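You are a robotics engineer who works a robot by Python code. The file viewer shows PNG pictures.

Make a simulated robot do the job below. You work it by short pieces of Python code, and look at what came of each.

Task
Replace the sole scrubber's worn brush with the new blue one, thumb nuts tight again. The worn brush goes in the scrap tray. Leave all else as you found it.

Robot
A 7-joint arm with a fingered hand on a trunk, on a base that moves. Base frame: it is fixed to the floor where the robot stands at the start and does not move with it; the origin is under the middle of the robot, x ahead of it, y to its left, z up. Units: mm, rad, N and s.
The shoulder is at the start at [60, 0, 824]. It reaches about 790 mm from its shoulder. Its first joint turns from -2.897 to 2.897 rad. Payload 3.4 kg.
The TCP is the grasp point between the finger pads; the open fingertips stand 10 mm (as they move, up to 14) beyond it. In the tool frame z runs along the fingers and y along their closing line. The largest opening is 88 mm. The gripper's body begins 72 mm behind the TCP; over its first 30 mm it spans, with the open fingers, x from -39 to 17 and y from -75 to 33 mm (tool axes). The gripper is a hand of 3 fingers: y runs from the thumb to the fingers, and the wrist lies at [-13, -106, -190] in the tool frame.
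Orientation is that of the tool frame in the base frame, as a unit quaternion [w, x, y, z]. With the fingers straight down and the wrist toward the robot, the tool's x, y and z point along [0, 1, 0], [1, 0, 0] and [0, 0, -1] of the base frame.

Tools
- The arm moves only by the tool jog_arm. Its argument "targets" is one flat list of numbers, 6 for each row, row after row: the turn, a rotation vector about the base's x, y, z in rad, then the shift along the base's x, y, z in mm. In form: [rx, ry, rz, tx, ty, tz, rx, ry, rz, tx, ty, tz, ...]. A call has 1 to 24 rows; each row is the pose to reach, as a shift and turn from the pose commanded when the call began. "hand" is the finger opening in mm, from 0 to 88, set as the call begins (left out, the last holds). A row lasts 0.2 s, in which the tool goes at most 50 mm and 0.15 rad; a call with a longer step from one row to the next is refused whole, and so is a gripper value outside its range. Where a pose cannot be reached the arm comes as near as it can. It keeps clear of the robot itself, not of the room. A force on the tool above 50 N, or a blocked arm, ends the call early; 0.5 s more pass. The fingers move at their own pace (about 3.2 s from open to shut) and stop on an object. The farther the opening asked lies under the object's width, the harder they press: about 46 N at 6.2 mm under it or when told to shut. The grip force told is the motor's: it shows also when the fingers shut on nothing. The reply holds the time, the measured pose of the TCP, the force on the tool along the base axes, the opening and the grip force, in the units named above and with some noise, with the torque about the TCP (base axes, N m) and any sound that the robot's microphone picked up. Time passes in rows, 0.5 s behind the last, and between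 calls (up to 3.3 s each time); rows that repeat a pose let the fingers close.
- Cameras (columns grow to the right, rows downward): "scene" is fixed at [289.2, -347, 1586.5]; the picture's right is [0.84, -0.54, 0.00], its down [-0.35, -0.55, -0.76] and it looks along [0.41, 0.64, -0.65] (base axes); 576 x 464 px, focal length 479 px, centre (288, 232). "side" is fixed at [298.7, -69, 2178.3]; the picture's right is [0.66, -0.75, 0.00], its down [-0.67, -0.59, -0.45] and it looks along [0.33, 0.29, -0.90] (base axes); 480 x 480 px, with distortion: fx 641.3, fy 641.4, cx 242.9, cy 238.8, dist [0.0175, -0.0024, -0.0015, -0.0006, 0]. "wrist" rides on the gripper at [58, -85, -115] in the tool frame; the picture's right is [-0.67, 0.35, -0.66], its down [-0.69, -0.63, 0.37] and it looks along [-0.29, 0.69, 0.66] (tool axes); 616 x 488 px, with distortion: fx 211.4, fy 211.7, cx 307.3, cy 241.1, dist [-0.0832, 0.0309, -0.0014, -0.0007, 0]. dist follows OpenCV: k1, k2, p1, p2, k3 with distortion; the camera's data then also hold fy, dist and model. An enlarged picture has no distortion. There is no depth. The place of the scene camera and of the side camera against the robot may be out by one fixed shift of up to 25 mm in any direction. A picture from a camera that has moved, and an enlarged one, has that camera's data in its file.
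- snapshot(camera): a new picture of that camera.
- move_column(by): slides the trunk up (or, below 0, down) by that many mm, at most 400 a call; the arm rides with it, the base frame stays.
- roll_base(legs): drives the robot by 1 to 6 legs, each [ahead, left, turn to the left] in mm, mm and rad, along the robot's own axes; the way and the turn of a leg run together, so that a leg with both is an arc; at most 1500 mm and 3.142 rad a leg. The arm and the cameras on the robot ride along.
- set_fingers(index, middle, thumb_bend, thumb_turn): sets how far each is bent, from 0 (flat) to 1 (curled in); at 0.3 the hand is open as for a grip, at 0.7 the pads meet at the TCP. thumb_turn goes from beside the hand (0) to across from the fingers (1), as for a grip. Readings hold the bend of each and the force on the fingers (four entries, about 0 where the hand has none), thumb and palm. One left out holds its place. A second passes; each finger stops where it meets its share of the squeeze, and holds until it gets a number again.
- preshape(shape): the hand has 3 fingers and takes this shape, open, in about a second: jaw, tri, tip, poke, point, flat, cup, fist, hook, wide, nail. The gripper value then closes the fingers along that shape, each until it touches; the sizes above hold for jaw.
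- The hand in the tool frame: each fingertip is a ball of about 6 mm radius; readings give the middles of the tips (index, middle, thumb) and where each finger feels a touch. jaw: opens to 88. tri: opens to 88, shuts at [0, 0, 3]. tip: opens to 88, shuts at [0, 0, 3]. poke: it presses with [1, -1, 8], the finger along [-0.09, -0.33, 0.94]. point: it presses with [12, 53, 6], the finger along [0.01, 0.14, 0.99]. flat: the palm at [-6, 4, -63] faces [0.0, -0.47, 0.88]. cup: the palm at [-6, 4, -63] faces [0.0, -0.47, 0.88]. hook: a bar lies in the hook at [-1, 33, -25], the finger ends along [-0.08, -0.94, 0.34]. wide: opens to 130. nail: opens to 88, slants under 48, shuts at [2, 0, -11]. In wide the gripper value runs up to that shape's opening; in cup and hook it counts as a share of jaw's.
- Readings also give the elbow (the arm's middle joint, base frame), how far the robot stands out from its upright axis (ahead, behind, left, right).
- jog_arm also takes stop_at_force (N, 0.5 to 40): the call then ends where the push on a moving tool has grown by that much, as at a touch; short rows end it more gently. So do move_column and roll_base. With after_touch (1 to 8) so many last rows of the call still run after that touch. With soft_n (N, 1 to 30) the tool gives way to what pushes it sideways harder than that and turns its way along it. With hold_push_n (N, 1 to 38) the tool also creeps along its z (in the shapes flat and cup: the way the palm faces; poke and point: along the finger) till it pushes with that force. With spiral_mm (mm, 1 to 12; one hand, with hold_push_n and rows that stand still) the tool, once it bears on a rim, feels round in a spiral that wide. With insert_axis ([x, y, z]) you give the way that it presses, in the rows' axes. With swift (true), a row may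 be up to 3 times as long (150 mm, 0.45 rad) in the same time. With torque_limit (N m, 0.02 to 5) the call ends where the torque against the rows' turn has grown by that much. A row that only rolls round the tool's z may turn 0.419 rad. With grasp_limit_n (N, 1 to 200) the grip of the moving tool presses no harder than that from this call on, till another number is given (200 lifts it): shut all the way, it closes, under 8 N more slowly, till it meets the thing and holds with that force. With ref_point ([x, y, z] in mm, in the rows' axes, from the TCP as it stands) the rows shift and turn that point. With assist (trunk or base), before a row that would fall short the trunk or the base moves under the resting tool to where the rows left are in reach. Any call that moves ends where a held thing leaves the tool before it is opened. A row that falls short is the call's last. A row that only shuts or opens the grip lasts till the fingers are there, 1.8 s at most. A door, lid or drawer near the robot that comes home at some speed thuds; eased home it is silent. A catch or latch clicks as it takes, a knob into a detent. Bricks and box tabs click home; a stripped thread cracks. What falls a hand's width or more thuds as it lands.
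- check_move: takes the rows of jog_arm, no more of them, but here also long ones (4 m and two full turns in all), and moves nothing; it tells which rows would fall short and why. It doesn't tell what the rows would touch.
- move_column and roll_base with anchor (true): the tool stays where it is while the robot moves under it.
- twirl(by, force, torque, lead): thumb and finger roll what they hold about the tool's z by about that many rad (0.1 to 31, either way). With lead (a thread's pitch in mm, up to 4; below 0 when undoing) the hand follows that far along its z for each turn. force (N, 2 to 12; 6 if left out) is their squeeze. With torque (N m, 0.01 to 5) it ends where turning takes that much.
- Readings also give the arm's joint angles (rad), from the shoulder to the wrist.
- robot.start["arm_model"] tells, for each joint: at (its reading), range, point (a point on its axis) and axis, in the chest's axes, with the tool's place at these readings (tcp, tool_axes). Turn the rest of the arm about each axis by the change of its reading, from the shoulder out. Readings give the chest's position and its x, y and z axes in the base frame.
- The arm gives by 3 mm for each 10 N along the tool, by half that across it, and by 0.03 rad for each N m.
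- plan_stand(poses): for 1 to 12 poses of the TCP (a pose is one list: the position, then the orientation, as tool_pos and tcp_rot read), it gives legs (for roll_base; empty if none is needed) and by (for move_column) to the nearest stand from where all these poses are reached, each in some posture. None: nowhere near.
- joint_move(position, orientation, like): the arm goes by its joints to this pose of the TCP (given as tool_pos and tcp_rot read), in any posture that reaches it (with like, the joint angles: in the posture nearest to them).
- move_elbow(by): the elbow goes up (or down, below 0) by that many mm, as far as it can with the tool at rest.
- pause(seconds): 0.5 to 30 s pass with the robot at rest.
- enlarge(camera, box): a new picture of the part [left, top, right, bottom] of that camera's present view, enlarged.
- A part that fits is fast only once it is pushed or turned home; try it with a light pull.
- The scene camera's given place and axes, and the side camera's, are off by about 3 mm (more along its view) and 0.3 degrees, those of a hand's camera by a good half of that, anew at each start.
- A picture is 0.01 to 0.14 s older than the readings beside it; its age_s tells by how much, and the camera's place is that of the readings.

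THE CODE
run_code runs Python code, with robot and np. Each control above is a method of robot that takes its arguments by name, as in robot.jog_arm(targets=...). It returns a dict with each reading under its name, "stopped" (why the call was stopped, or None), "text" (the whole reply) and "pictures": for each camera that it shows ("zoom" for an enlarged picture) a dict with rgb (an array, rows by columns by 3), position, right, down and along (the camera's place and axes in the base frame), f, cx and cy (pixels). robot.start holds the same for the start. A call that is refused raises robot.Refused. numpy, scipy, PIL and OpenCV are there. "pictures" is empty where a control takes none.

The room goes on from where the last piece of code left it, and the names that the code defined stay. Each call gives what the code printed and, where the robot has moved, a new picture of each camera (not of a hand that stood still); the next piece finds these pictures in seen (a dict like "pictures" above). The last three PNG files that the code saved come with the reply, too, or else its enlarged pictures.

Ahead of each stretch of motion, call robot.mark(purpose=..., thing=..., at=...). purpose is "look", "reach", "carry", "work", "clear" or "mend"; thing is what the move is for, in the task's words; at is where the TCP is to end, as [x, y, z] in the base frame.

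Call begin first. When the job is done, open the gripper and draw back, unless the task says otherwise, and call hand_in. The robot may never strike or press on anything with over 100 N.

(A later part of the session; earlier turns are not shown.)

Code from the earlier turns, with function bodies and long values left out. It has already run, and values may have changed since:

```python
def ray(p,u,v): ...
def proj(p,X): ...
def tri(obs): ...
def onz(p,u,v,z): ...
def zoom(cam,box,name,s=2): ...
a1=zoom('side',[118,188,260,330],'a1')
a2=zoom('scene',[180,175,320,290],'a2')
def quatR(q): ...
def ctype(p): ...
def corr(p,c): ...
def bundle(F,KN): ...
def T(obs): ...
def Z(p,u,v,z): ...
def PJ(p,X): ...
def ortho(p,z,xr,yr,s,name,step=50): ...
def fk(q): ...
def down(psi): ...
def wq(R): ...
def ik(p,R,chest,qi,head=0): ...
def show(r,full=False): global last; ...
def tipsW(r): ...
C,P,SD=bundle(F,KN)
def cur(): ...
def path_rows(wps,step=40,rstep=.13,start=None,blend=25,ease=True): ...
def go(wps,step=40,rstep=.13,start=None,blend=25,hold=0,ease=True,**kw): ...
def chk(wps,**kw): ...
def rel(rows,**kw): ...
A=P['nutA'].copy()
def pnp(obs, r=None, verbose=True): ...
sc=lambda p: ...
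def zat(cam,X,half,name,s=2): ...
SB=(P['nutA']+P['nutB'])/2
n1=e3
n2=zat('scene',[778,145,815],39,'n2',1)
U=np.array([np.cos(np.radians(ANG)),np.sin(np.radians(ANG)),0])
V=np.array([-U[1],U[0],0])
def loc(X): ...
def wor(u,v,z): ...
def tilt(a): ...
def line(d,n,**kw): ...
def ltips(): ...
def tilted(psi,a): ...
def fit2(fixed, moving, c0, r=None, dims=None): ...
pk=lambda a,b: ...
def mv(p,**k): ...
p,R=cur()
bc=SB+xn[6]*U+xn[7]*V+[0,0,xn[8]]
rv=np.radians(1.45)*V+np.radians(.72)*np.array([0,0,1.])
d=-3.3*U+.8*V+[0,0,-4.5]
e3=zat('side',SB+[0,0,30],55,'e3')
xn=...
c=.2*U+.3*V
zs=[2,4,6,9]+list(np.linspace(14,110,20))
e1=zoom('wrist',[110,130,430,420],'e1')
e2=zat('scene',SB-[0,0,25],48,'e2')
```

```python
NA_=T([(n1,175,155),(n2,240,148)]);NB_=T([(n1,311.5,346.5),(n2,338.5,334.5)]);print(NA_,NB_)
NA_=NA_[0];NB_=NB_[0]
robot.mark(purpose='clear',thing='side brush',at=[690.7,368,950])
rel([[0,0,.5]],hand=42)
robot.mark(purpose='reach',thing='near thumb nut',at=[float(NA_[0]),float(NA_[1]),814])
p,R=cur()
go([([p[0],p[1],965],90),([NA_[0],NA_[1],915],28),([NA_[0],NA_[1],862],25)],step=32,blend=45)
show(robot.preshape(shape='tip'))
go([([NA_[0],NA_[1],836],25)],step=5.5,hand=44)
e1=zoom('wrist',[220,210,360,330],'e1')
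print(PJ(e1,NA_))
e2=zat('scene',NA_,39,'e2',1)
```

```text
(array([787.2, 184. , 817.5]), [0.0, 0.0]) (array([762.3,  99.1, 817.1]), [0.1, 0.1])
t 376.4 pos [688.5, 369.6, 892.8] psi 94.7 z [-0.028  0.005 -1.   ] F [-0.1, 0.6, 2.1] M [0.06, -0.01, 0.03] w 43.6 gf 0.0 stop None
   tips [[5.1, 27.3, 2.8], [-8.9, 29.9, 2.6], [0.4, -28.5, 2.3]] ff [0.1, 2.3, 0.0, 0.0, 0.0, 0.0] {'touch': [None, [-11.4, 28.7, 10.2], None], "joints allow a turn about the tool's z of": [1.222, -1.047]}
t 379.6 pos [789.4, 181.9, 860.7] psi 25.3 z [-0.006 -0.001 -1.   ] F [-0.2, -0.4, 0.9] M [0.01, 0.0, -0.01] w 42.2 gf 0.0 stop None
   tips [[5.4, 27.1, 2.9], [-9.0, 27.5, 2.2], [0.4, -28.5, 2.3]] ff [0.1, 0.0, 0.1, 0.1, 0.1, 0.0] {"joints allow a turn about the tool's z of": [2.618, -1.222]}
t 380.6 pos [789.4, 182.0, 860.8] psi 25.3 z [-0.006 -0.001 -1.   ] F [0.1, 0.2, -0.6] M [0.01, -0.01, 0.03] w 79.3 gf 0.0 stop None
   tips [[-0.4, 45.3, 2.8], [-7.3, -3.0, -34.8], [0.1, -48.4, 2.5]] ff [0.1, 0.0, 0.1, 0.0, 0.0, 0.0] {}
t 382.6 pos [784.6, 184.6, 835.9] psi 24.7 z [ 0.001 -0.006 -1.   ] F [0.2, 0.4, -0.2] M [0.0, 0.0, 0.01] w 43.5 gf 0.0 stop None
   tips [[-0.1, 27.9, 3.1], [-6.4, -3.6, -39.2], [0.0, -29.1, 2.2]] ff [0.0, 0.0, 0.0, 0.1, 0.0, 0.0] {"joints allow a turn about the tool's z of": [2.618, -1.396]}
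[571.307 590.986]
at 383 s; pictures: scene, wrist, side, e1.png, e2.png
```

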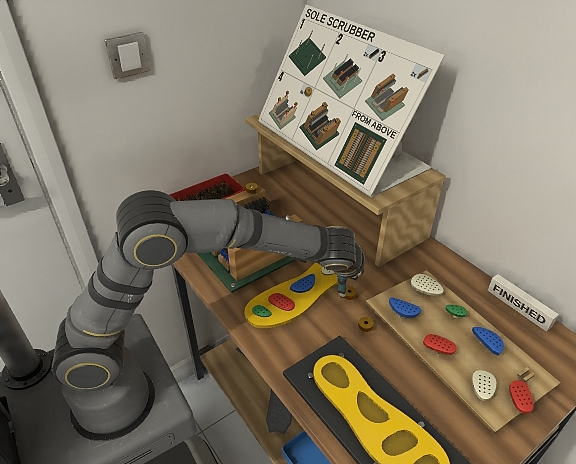

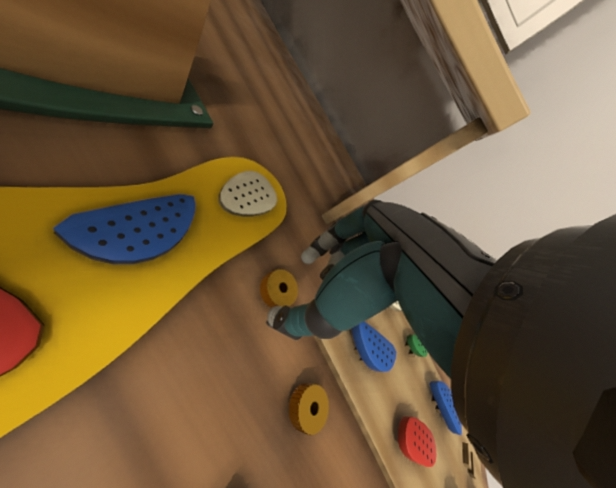

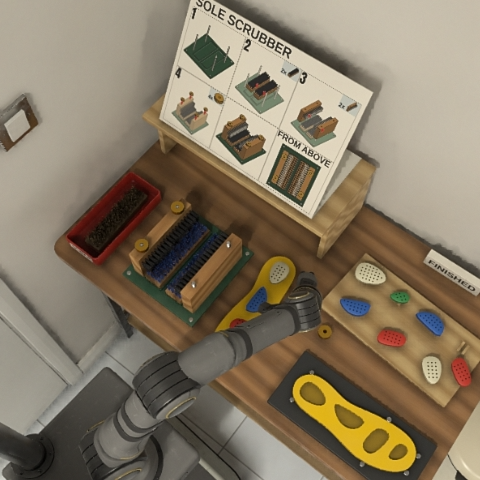

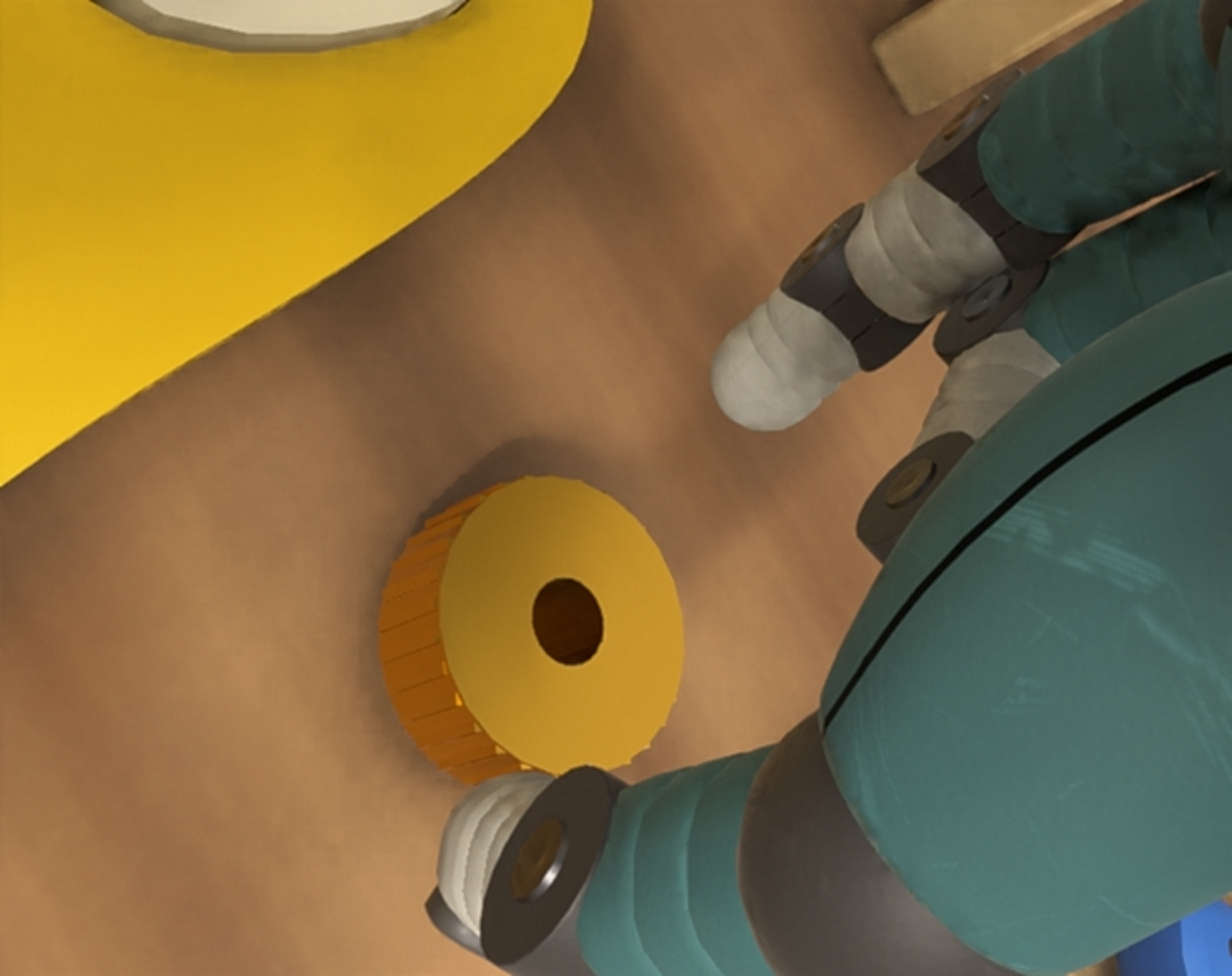

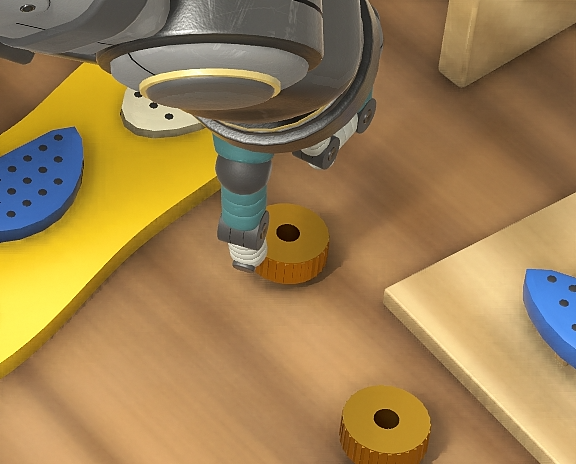

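```python
def intool(pic,u,v,zt,r=None):
    r=r or last;R=quatR(r['tcp_rot']);o,d=ray(corr(pic,C),u,v)
    o=R.inv().apply(o-r['tool_pos']);d=R.inv().apply(d);return o+d*(zt-o[2])/d[2]
IDEAL=intool(e1,699,568,-3.4);now=intool(e1,568,621,last['tool_pos'][2]-817.4);print(IDEAL,now)
p,R=cur();d=R.apply(now-IDEAL);print(d,p+d)
r=rel([[d[0]*a,d[1]*a,(814.3-p[2])*b] for a,b in ((.6,.25),(1,.6),(1,.87),(1,1))])
r=rel([[0,0,0]],hand=0,grasp_limit_n=9)
e1=zoom('wrist',[220,210,360,330],'e1')
```

```text
[-1.716 -1.573 -3.4  ] [-2.779 -0.582 18.5  ]
[  1.371  -0.674 -21.895] [785.971 183.926 814.005]
t 383.7 pos [785.5, 184.2, 814.9] psi 24.7 z [ 0.001 -0.006 -1.   ] F [0.3, 0.8, 0.9] M [0.01, -0.03, 0.01] w 43.5 gf 0.1 stop None
   tips [[-0.1, 27.9, 3.1], [-6.4, -3.6, -39.2], [0.0, -29.1, 2.2]] ff [0.0, 0.1, 0.0, 0.0, 0.0, 0.1] {"joints allow a turn about the tool's z of": [2.618, -1.396]}
t 385.6 pos [785.5, 184.0, 814.8] psi 24.7 z [ 0.001 -0.006 -1.   ] F [0.5, -0.3, 1.1] M [0.01, 0.03, 0.0] w 26.2 gf 9.1 stop None
   tips [[1.0, 18.3, 3.3], [-7.1, -2.9, -45.5], [0.0, -18.0, 1.7]] ff [6.9, 0.1, 0.0, 0.0, 7.0, 0.0] {'mean force': [0.17, -0.17, -0.01], 'touch': [[0.2, 15.3, 3.2], None, [2.0, -14.5, 1.7]], "joints allow a turn about the tool's z of": [2.618, -1.396]}
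at 386 s; pictures: scene, wrist, side, e1.png
```

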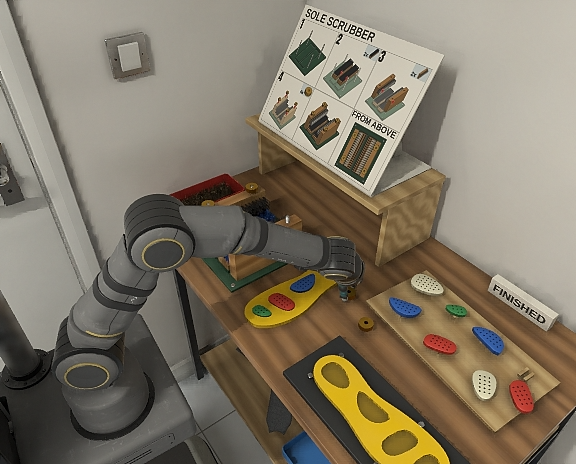

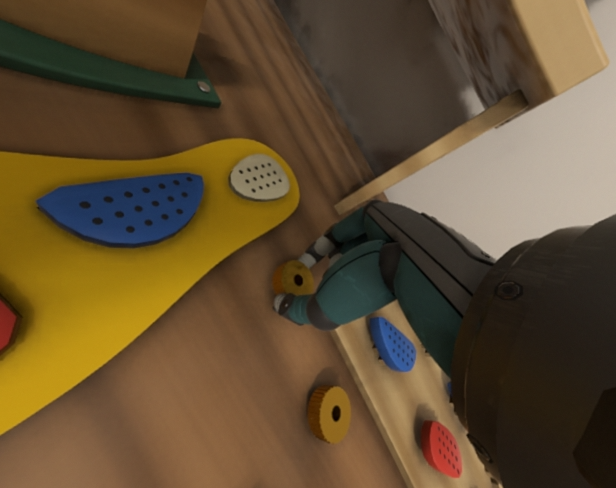

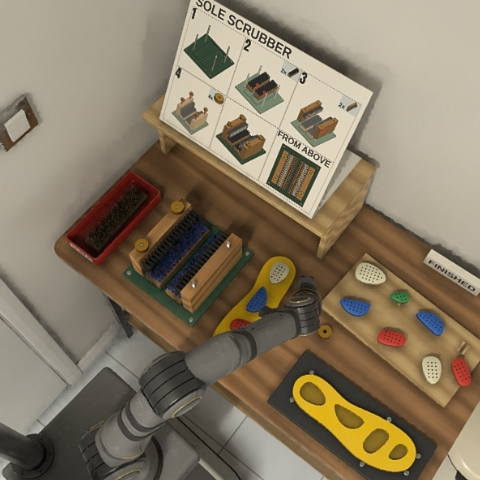

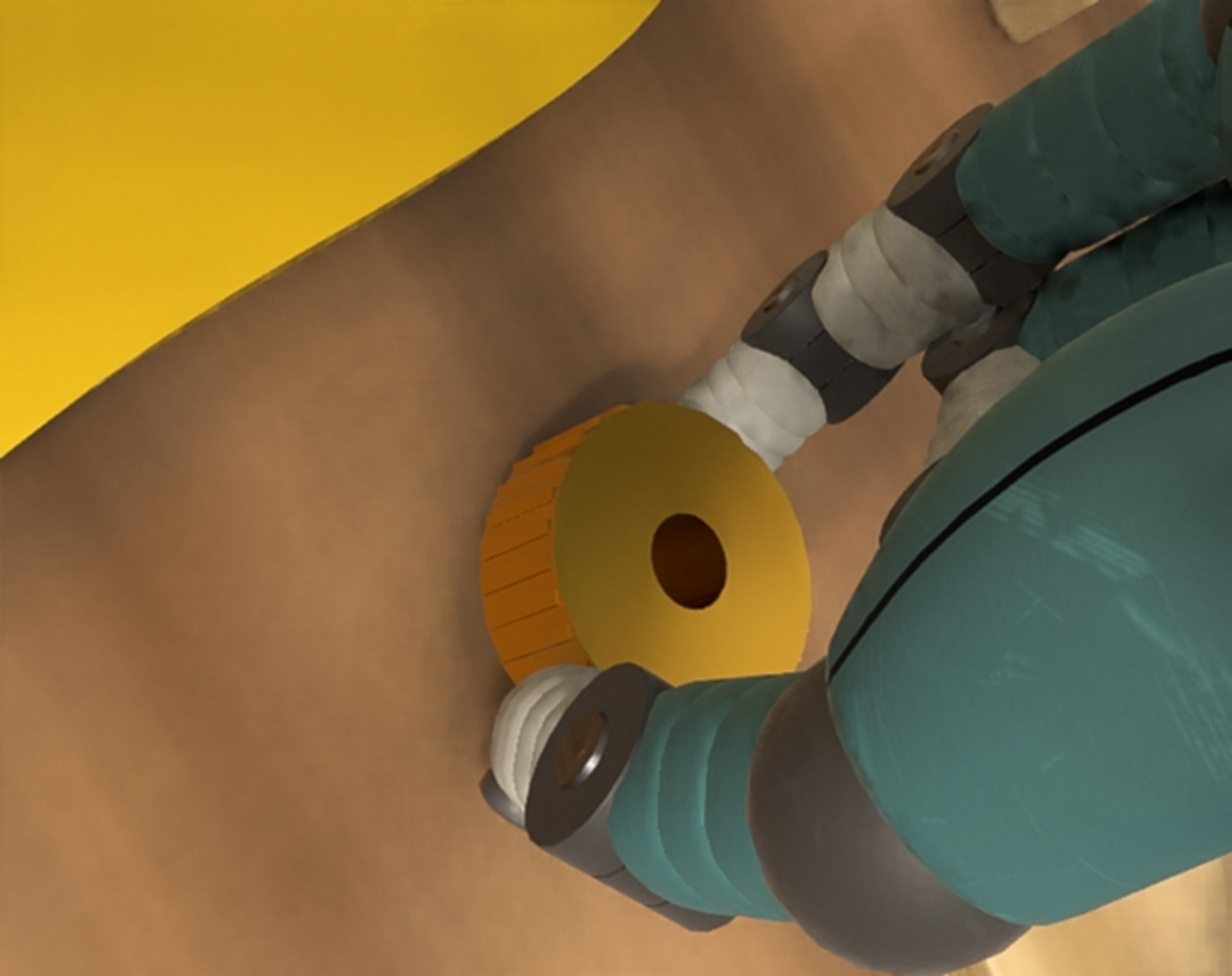

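```python
robot.mark(purpose='carry',thing='near thumb nut',at=[float(A[0]),float(A[1]),915])
p,R=cur()
wps=[([p[0]-10,p[1]+5,900],45),([A[0]+10,A[1]-15,975],128),([A[0],A[1],950],135),([A[0],A[1],934],135)]
chk(wps,step=26,blend=45)
go(wps,step=26,blend=45)
e1=zoom('wrist',[220,210,360,330],'e1')
e2=zat('scene',A,39,'e2')
e3=zat('side',A,40,'e3',1)
```

```text
18 every row is in reach
fingertips at the last pose, as now bent (base frame): [[618.0, 377.0, 930.0], [639.0, 368.0, 978.0], [645.0, 352.0, 931.0]]
t 389.8 pos [630.6, 365.4, 933.1] psi 135.0 z [-0.001 -0.003 -1.   ] F [0.1, 0.2, -0.6] M [-0.01, -0.03, 0.02] w 26.1 gf 8.7 stop None
   tips [[1.0, 18.3, 3.3], [-6.9, -1.6, -49.9], [1.0, -17.9, 2.0]] ff [6.9, 0.0, 0.0, 0.0, 6.9, 0.0] {'touch': [[0.3, 14.2, 3.2], None, [2.0, -14.2, 2.5]], "joints allow a turn about the tool's z of": [2.269, -0.698]}
at 390 s; pictures: scene, wrist, side, e1.png, e2.png, e3.png
```

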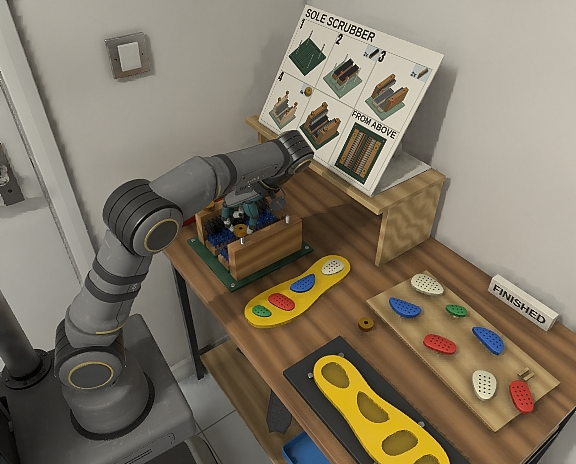

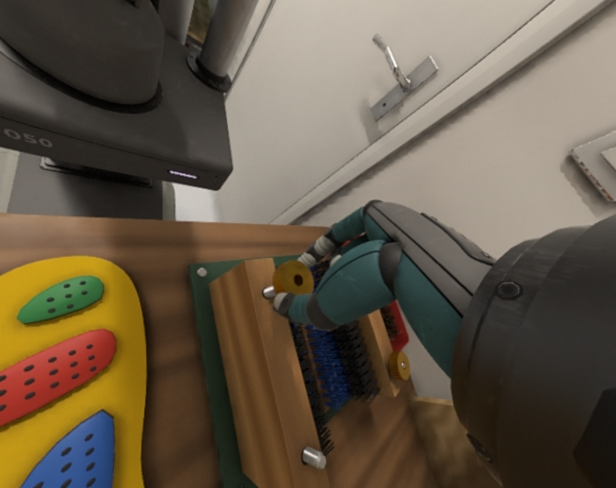

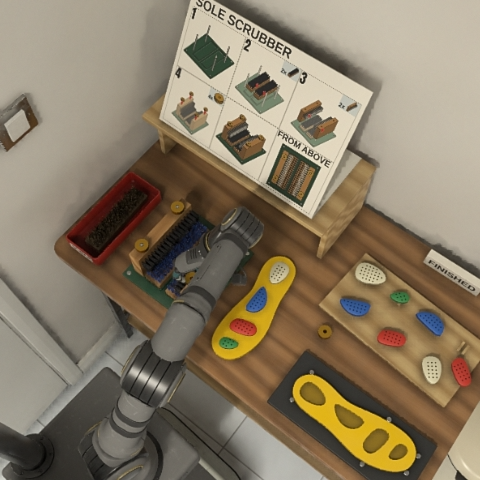

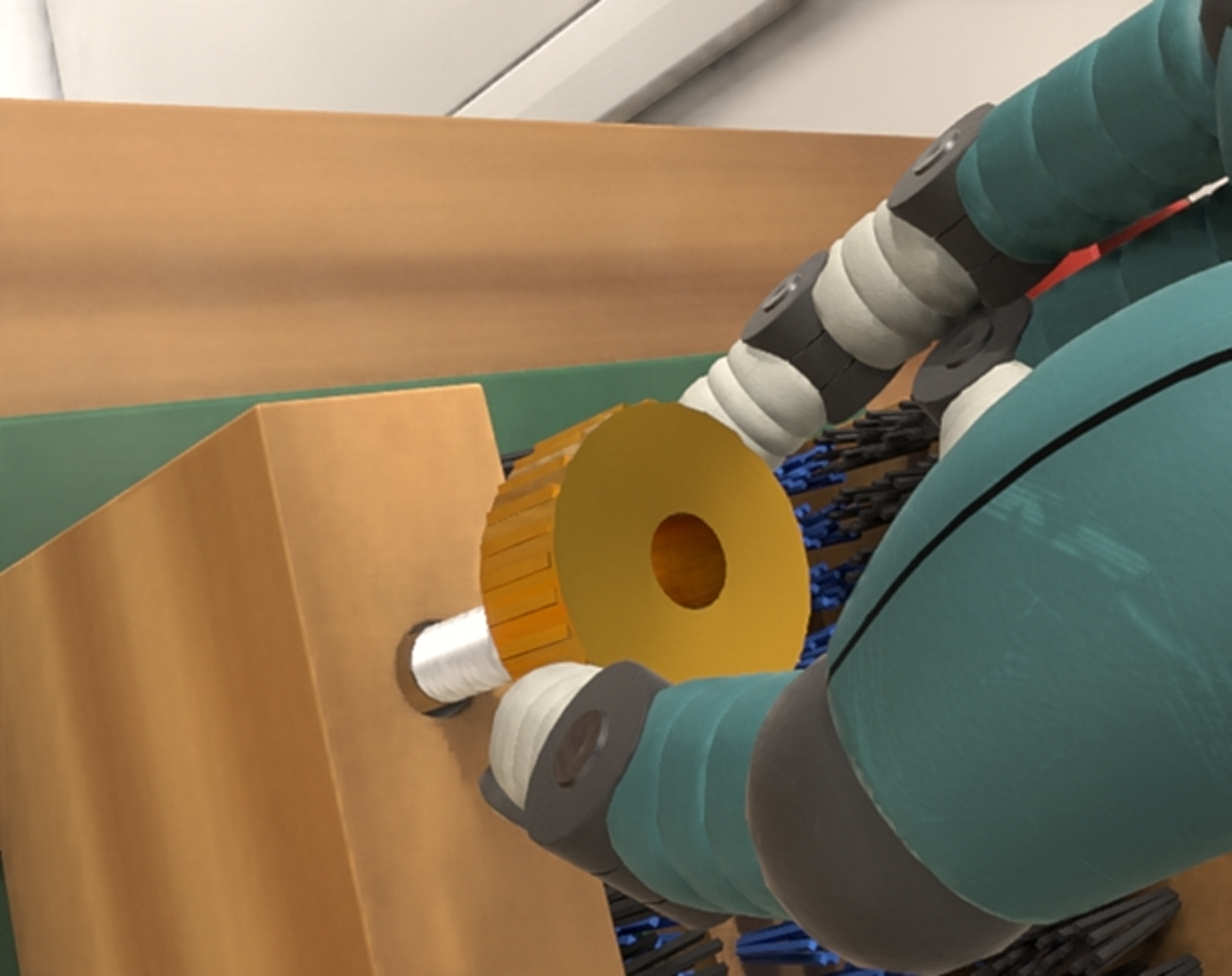

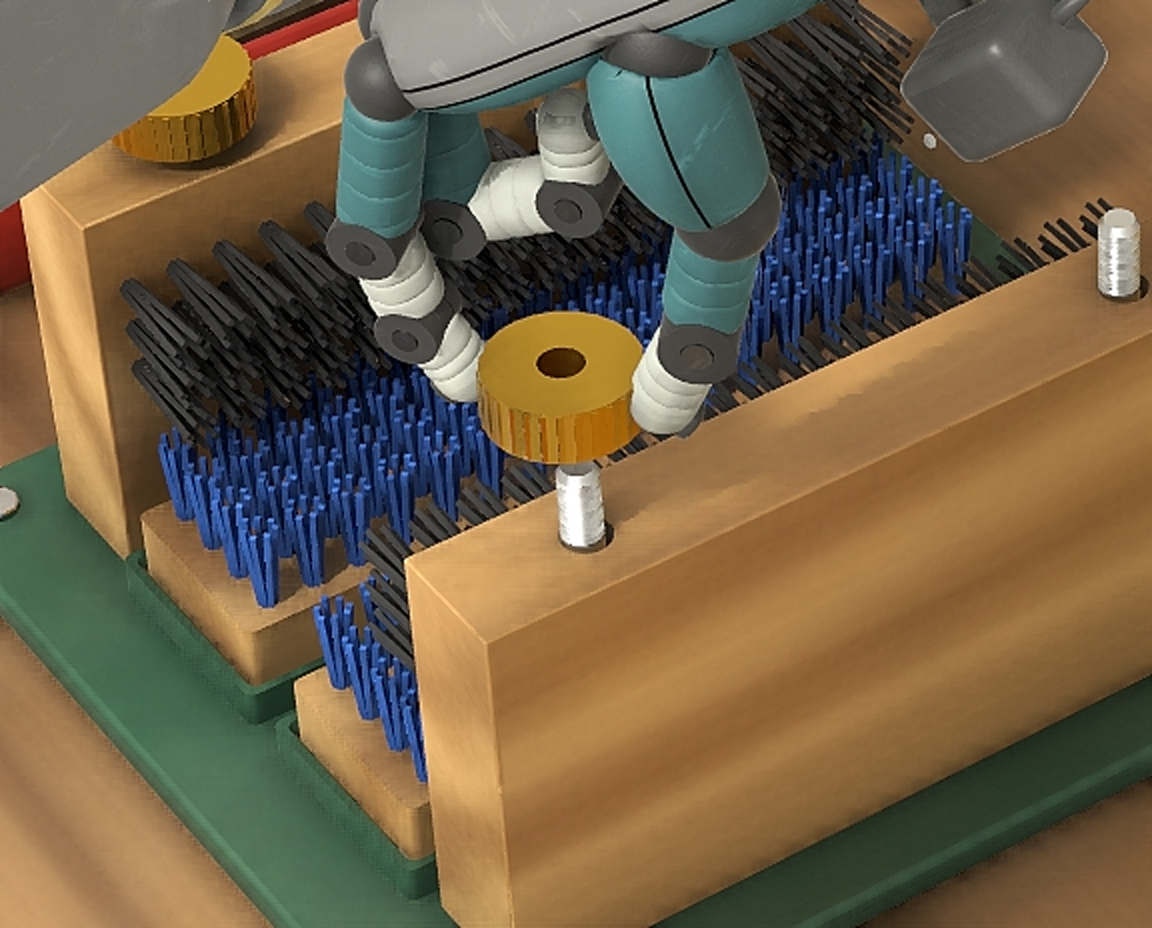

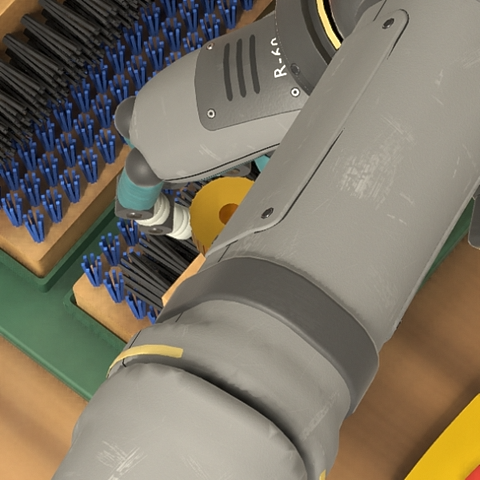

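```python
Aref=T([(a1,508,639),(a2,511,500)])[0];Bref=T([(a1,745,367),(a2,878,332)])[0]
X=T([(e2,561,362),(e3,229.5,214)]);print(Aref,X,X[0]-Aref)
zt=last['tool_pos'][2]+2.7
print('scene only',Z(e2,561,362,zt)-Z(a2,511,500,913.3))
print('wrist only',Z(e1,688,560,zt)-Z(e1,441,662,896.6))
```

```text
[629.8 364.2 913.2] (array([628.8, 365.5, 936.3]), [0.3, 0.3]) [-1.   1.3 23.1]
scene only [-0.5  2.  22.5]
wrist only [-0.9  1.4 39.2]
at 390 s; pictures: none, as the robot has not moved
```

```python
p,R=cur();want=p[:2]+[.9,-1.4]
c=np.array([.8,-1.2,0])
r=rel([list(c+[0,0,-z]) for z in (1,2.5,4,5.5,7,9,11,13,15,16.5,18,19.5,21)],stop_at_force=3);print(want)
e1=zoom('wrist',[220,210,360,330],'e1',1)
e2=zat('scene',A,39,'e2')
```

```text
t 391.9 pos [631.7, 362.9, 924.8] psi 135.0 z [-0.001 -0.003 -1.   ] F [-0.8, 1.2, -0.8] M [0.07, 0.0, 0.02] w 25.8 gf 8.3 stop stopped in row 8: the force on the tool changed by as much as was asked; the commanded pose now lies on the row's line, as far along as the tool got
   tips [[1.0, 18.3, 3.3], [-6.9, -1.6, -49.9], [1.0, -17.9, 2.0]] ff [7.7, 0.0, 0.1, 0.0, 6.6, 0.0] {'touch': [[0.4, 15.3, 2.4], None, [2.0, -14.8, 2.2]], "joints allow a turn about the tool's z of": [2.269, -0.698], 'stopped in row 8': "the force on the tool changed by as much as was asked; the commanded pose now lies on the row's line, as far along as the tool got"}
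[631.5 364. ]
at 392 s; pictures: scene, wrist, side, e1.png, e2.png
```

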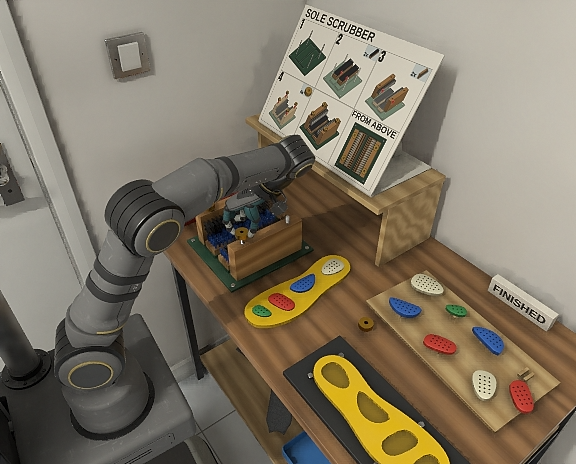

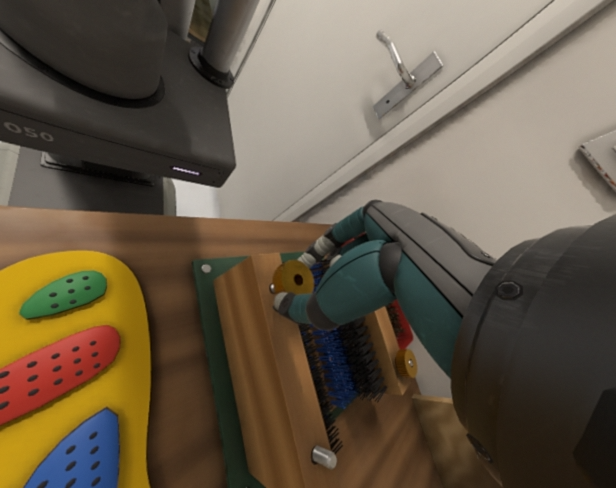

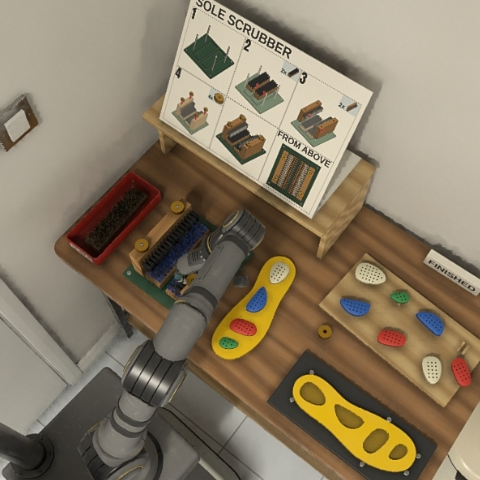

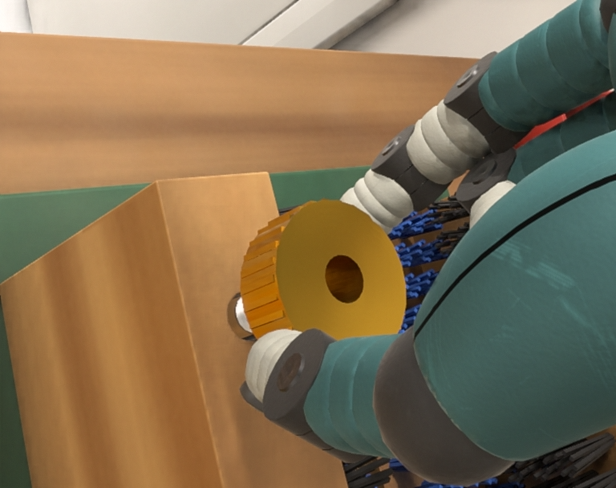

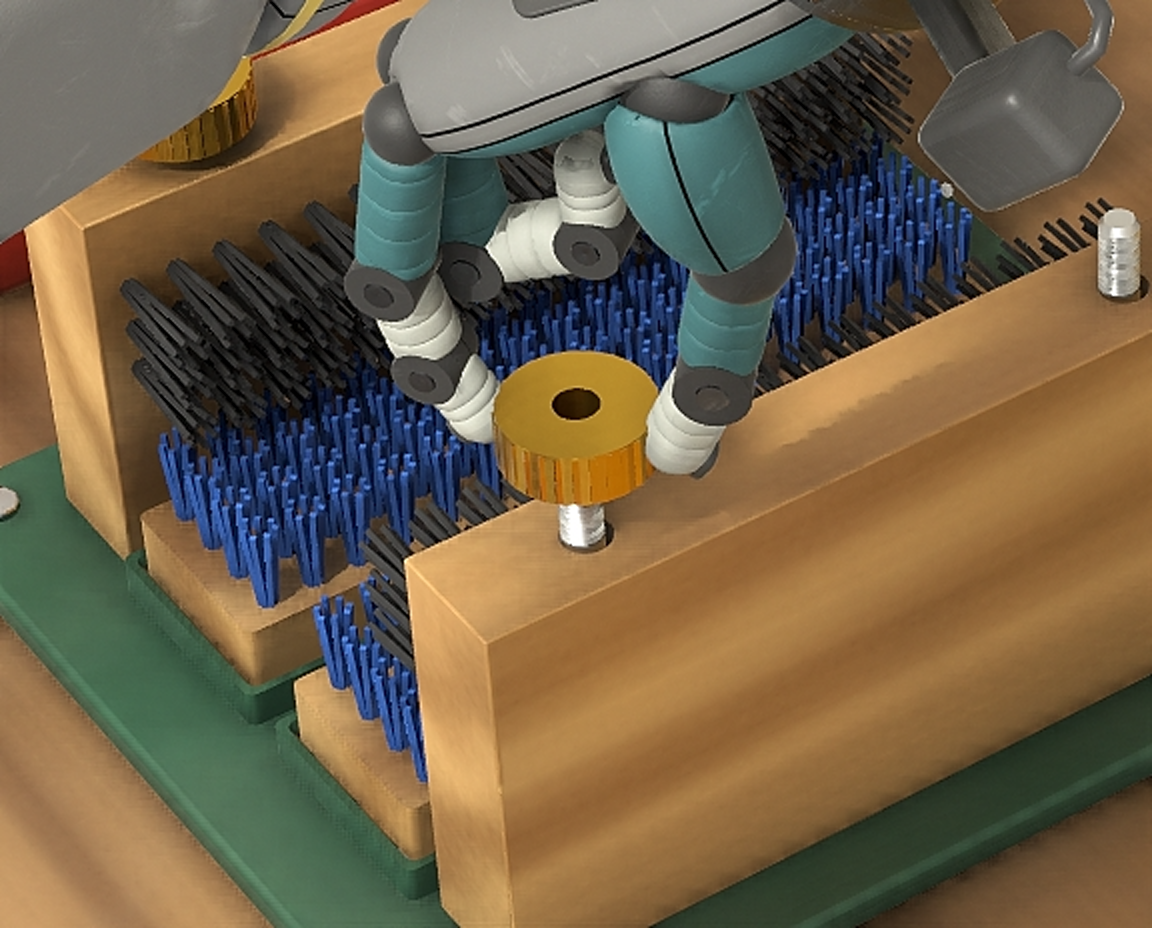

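```python
print(Z(e2,576,403,last['tool_pos'][2]+2.9)-Z(a2,511,500,913.3))
c=np.array([-.55,.8,0])
r=rel([list(c+[0,0,-z]) for z in (0.3,1.5,3,4.5,6,7.5,9,10,11,12,13)],stop_at_force=4)
e1=zoom('wrist',[220,210,360,330],'e1',1)
e2=zat('scene',A,39,'e2')
```

```text
[ 0.5 -0.5 14.4]
t 394.4 pos [630.4, 364.3, 914.6] psi 135.0 z [-0.001 -0.003 -1.   ] F [1.5, -0.3, 3.3] M [-0.03, -0.04, 0.0] w 27.1 gf 9.1 stop None
   tips [[0.1, 17.5, 2.9], [-6.9, -1.6, -49.9], [1.0, -17.9, 2.0]] ff [6.2, 0.0, 0.0, 0.1, 7.6, 0.1] {'touch': [[-0.3, 14.3, 2.3], None, [2.6, -14.2, 2.5]], "joints allow a turn about the tool's z of": [2.269, -0.873]}
at 394 s; pictures: scene, wrist, side, e1.png, e2.png
```

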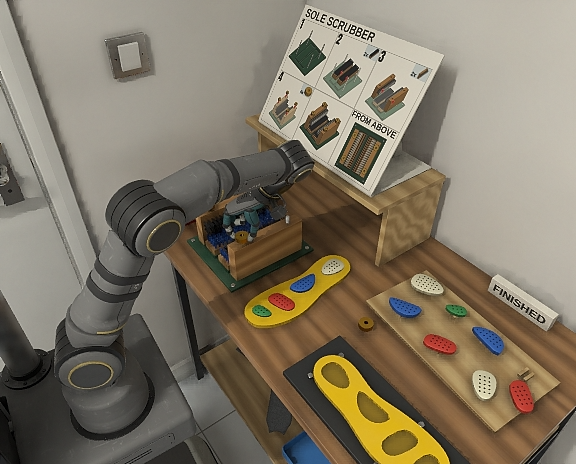

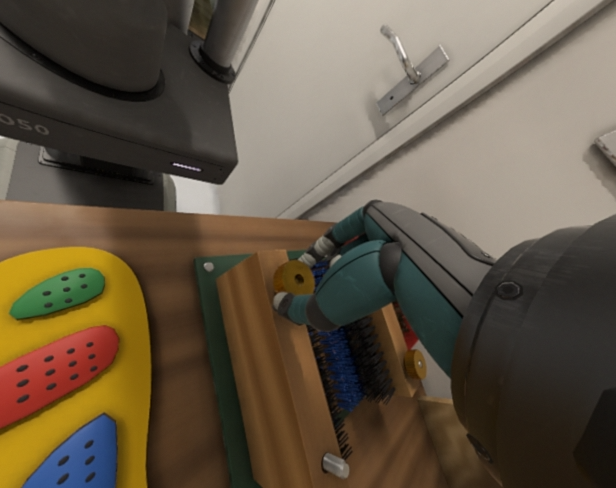

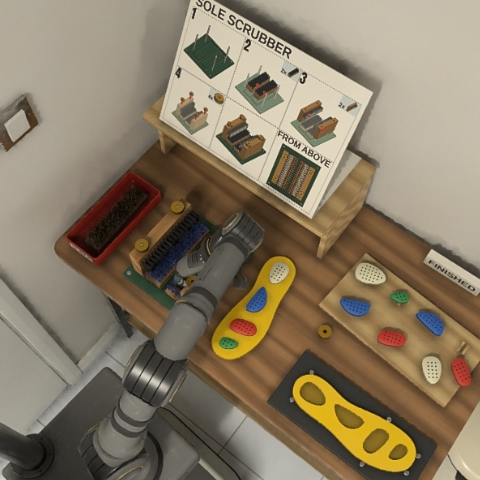

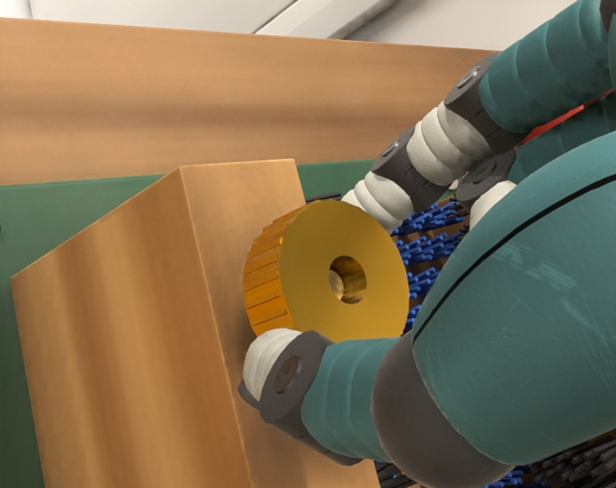

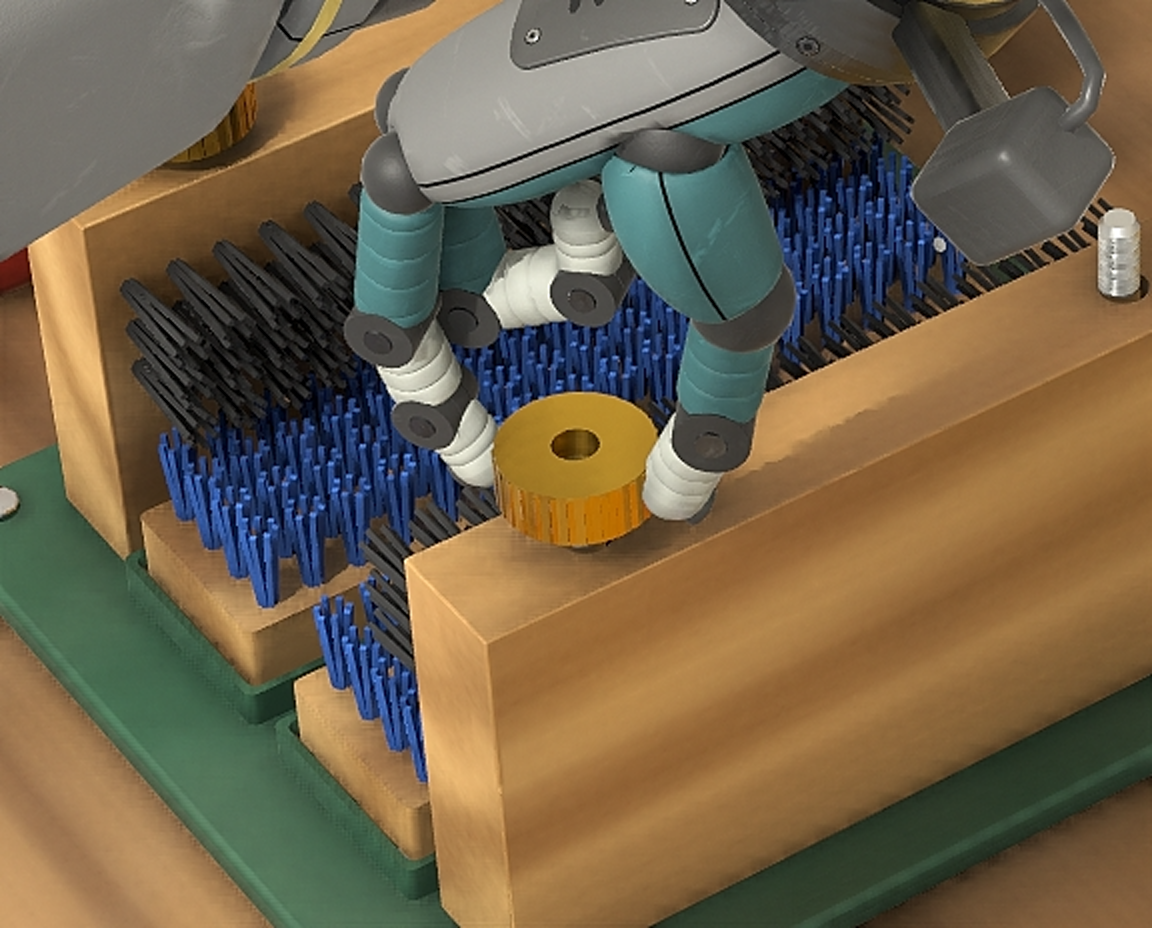

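```python
robot.mark(purpose='work',thing='near thumb nut',at=[630,364,909.5])
r=show(robot.twirl(by=31,force=10,torque=0.5,lead=1.25),True)
e1=zoom('wrist',[220,210,360,330],'e1',1)
e2=zat('scene',A,39,'e2')
```

```text
t: 453.7
tool_pos: [630.6, 363.8, 909.0]
tcp_rot: [-0.001, -0.383, 0.924, -0.001]
force: [-0.4, 0.6, 0.1]
moment: [-0.03, 0.01, 0.02]
grip_width: 33.8
gripper_force: 0.1
shape: tip
bend: [0.55, 0.96, 0.55, 0.99]
finger forces: [0.0, 0.1, 0.0, 0.0, 0.0, 0.1]
fingertips: [[0.3, 22.3, 2.6], [-7.4, -2.8, -44.0], [2.2, -23.4, 2.0]]
joint angles: [0.251, 0.421, 0.506, 1.475, 0.347, 1.641, -2.136]
elbow: [416.6, 219.2, 1149.9]
trunk travel left (down, up): [-398.0, 192.0]
robot x, y, heading: [221.2, 234.9, 0.002]
stands out: [542.0, 271.0, 273.0, 273.0]
chest position: [222.6, 236.8, 923.8]
chest axes: [[1.0, 0.0016, 0.0002], [-0.0016, 1.0, -0.0006], [-0.0002, 0.0006, 1.0]]
fingers rolled: 20.874
strokes: 30
at 454 s; pictures: scene, wrist, side, e1.png, e2.png
```

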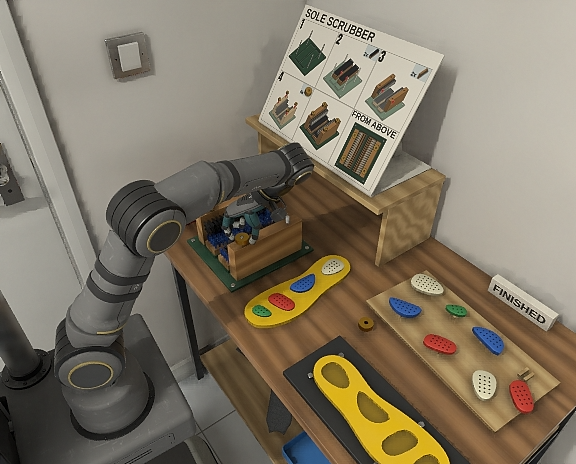

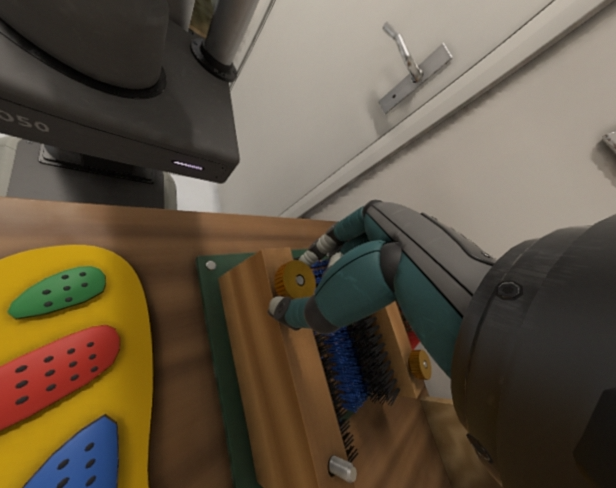

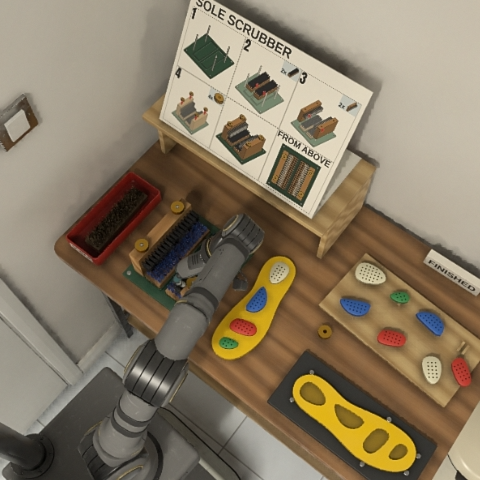

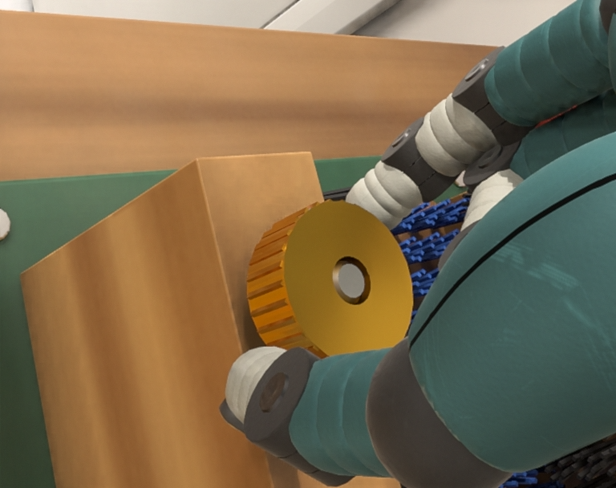

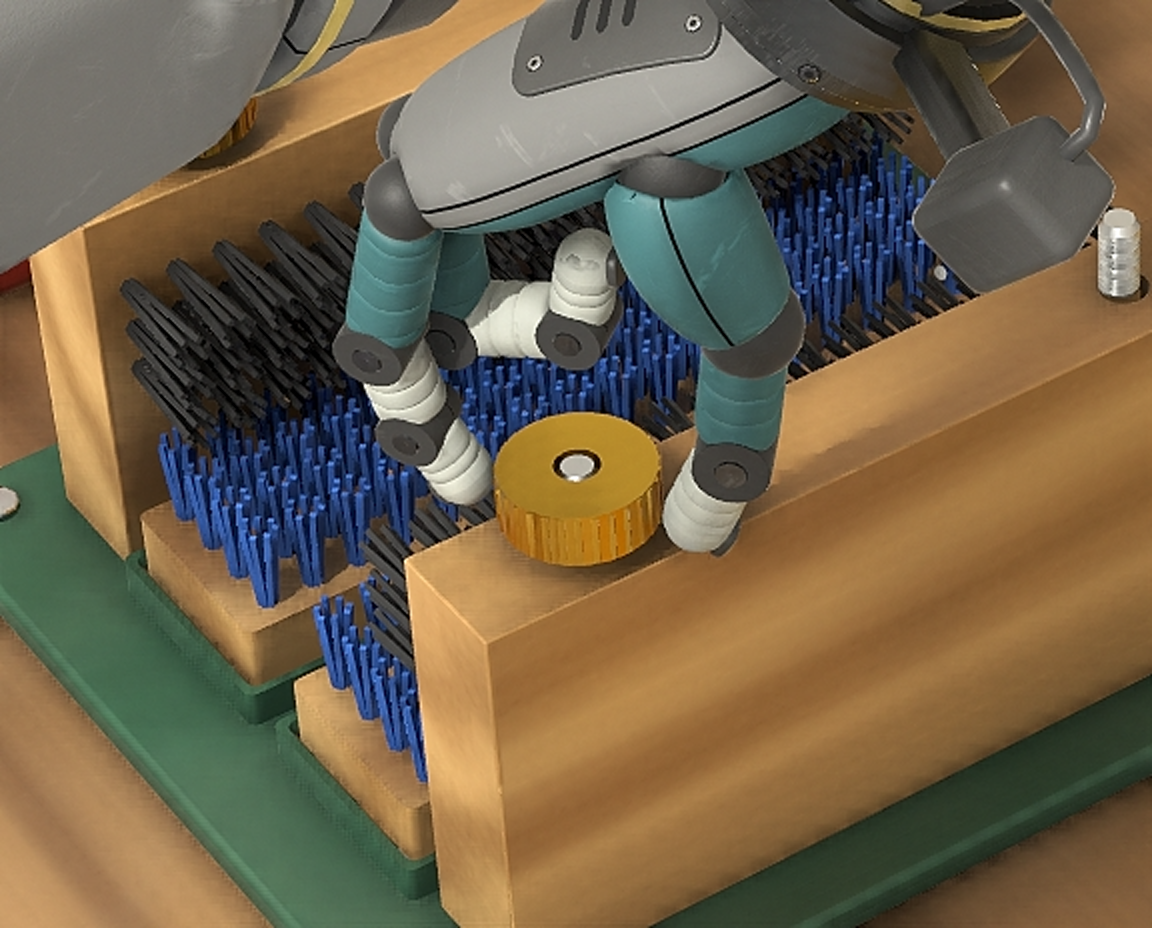

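```python
e2prev=e2
r=show(robot.twirl(by=10,force=12,torque=0.5,lead=1.25),True)
e1=zoom('wrist',[220,210,360,330],'e1')
e2=zat('scene',A,39,'e2')
```

```text
t: 512.4
tool_pos: [634.2, 354.9, 907.0]
tcp_rot: [-0.002, -0.061, 0.998, 0.002]
force: [0.1, 1.3, 0.9]
mean force: [-0.87, 0.11, -0.13]
moment: [0.04, 0.02, 0.01]
grip_width: 38.6
gripper_force: 0.0
shape: tip
bend: [0.49, 0.96, 0.55, 1.0]
finger forces: [0.4, 0.1, 0.0, 0.0, 0.0, 0.0]
fingertips: [[0.6, 28.5, 3.2], [-7.9, -2.2, -42.4], [-2.0, -20.7, 2.4]]
touch: [[0.8, 23.3, 3.2], -, -]
joint angles: [0.264, 0.169, 0.328, 1.778, 0.618, 1.309, -1.826]
elbow: [361.6, 226.0, 1178.3]
trunk travel left (down, up): [-397.0, 193.0]
robot x, y, heading: [221.2, 234.9, 0.002]
stands out: [480.0, 271.0, 273.0, 273.0]
chest position: [222.4, 236.8, 923.8]
chest axes: [[1.0, 0.0016, 0.0003], [-0.0016, 1.0, -0.0006], [-0.0003, 0.0006, 1.0]]
fingers rolled: 4.73
strokes: 11
stopped: it turns too hard, or the strokes slip, at about 0.45 N m
at 512 s; pictures: scene, wrist, side, e1.png, e2.png
```

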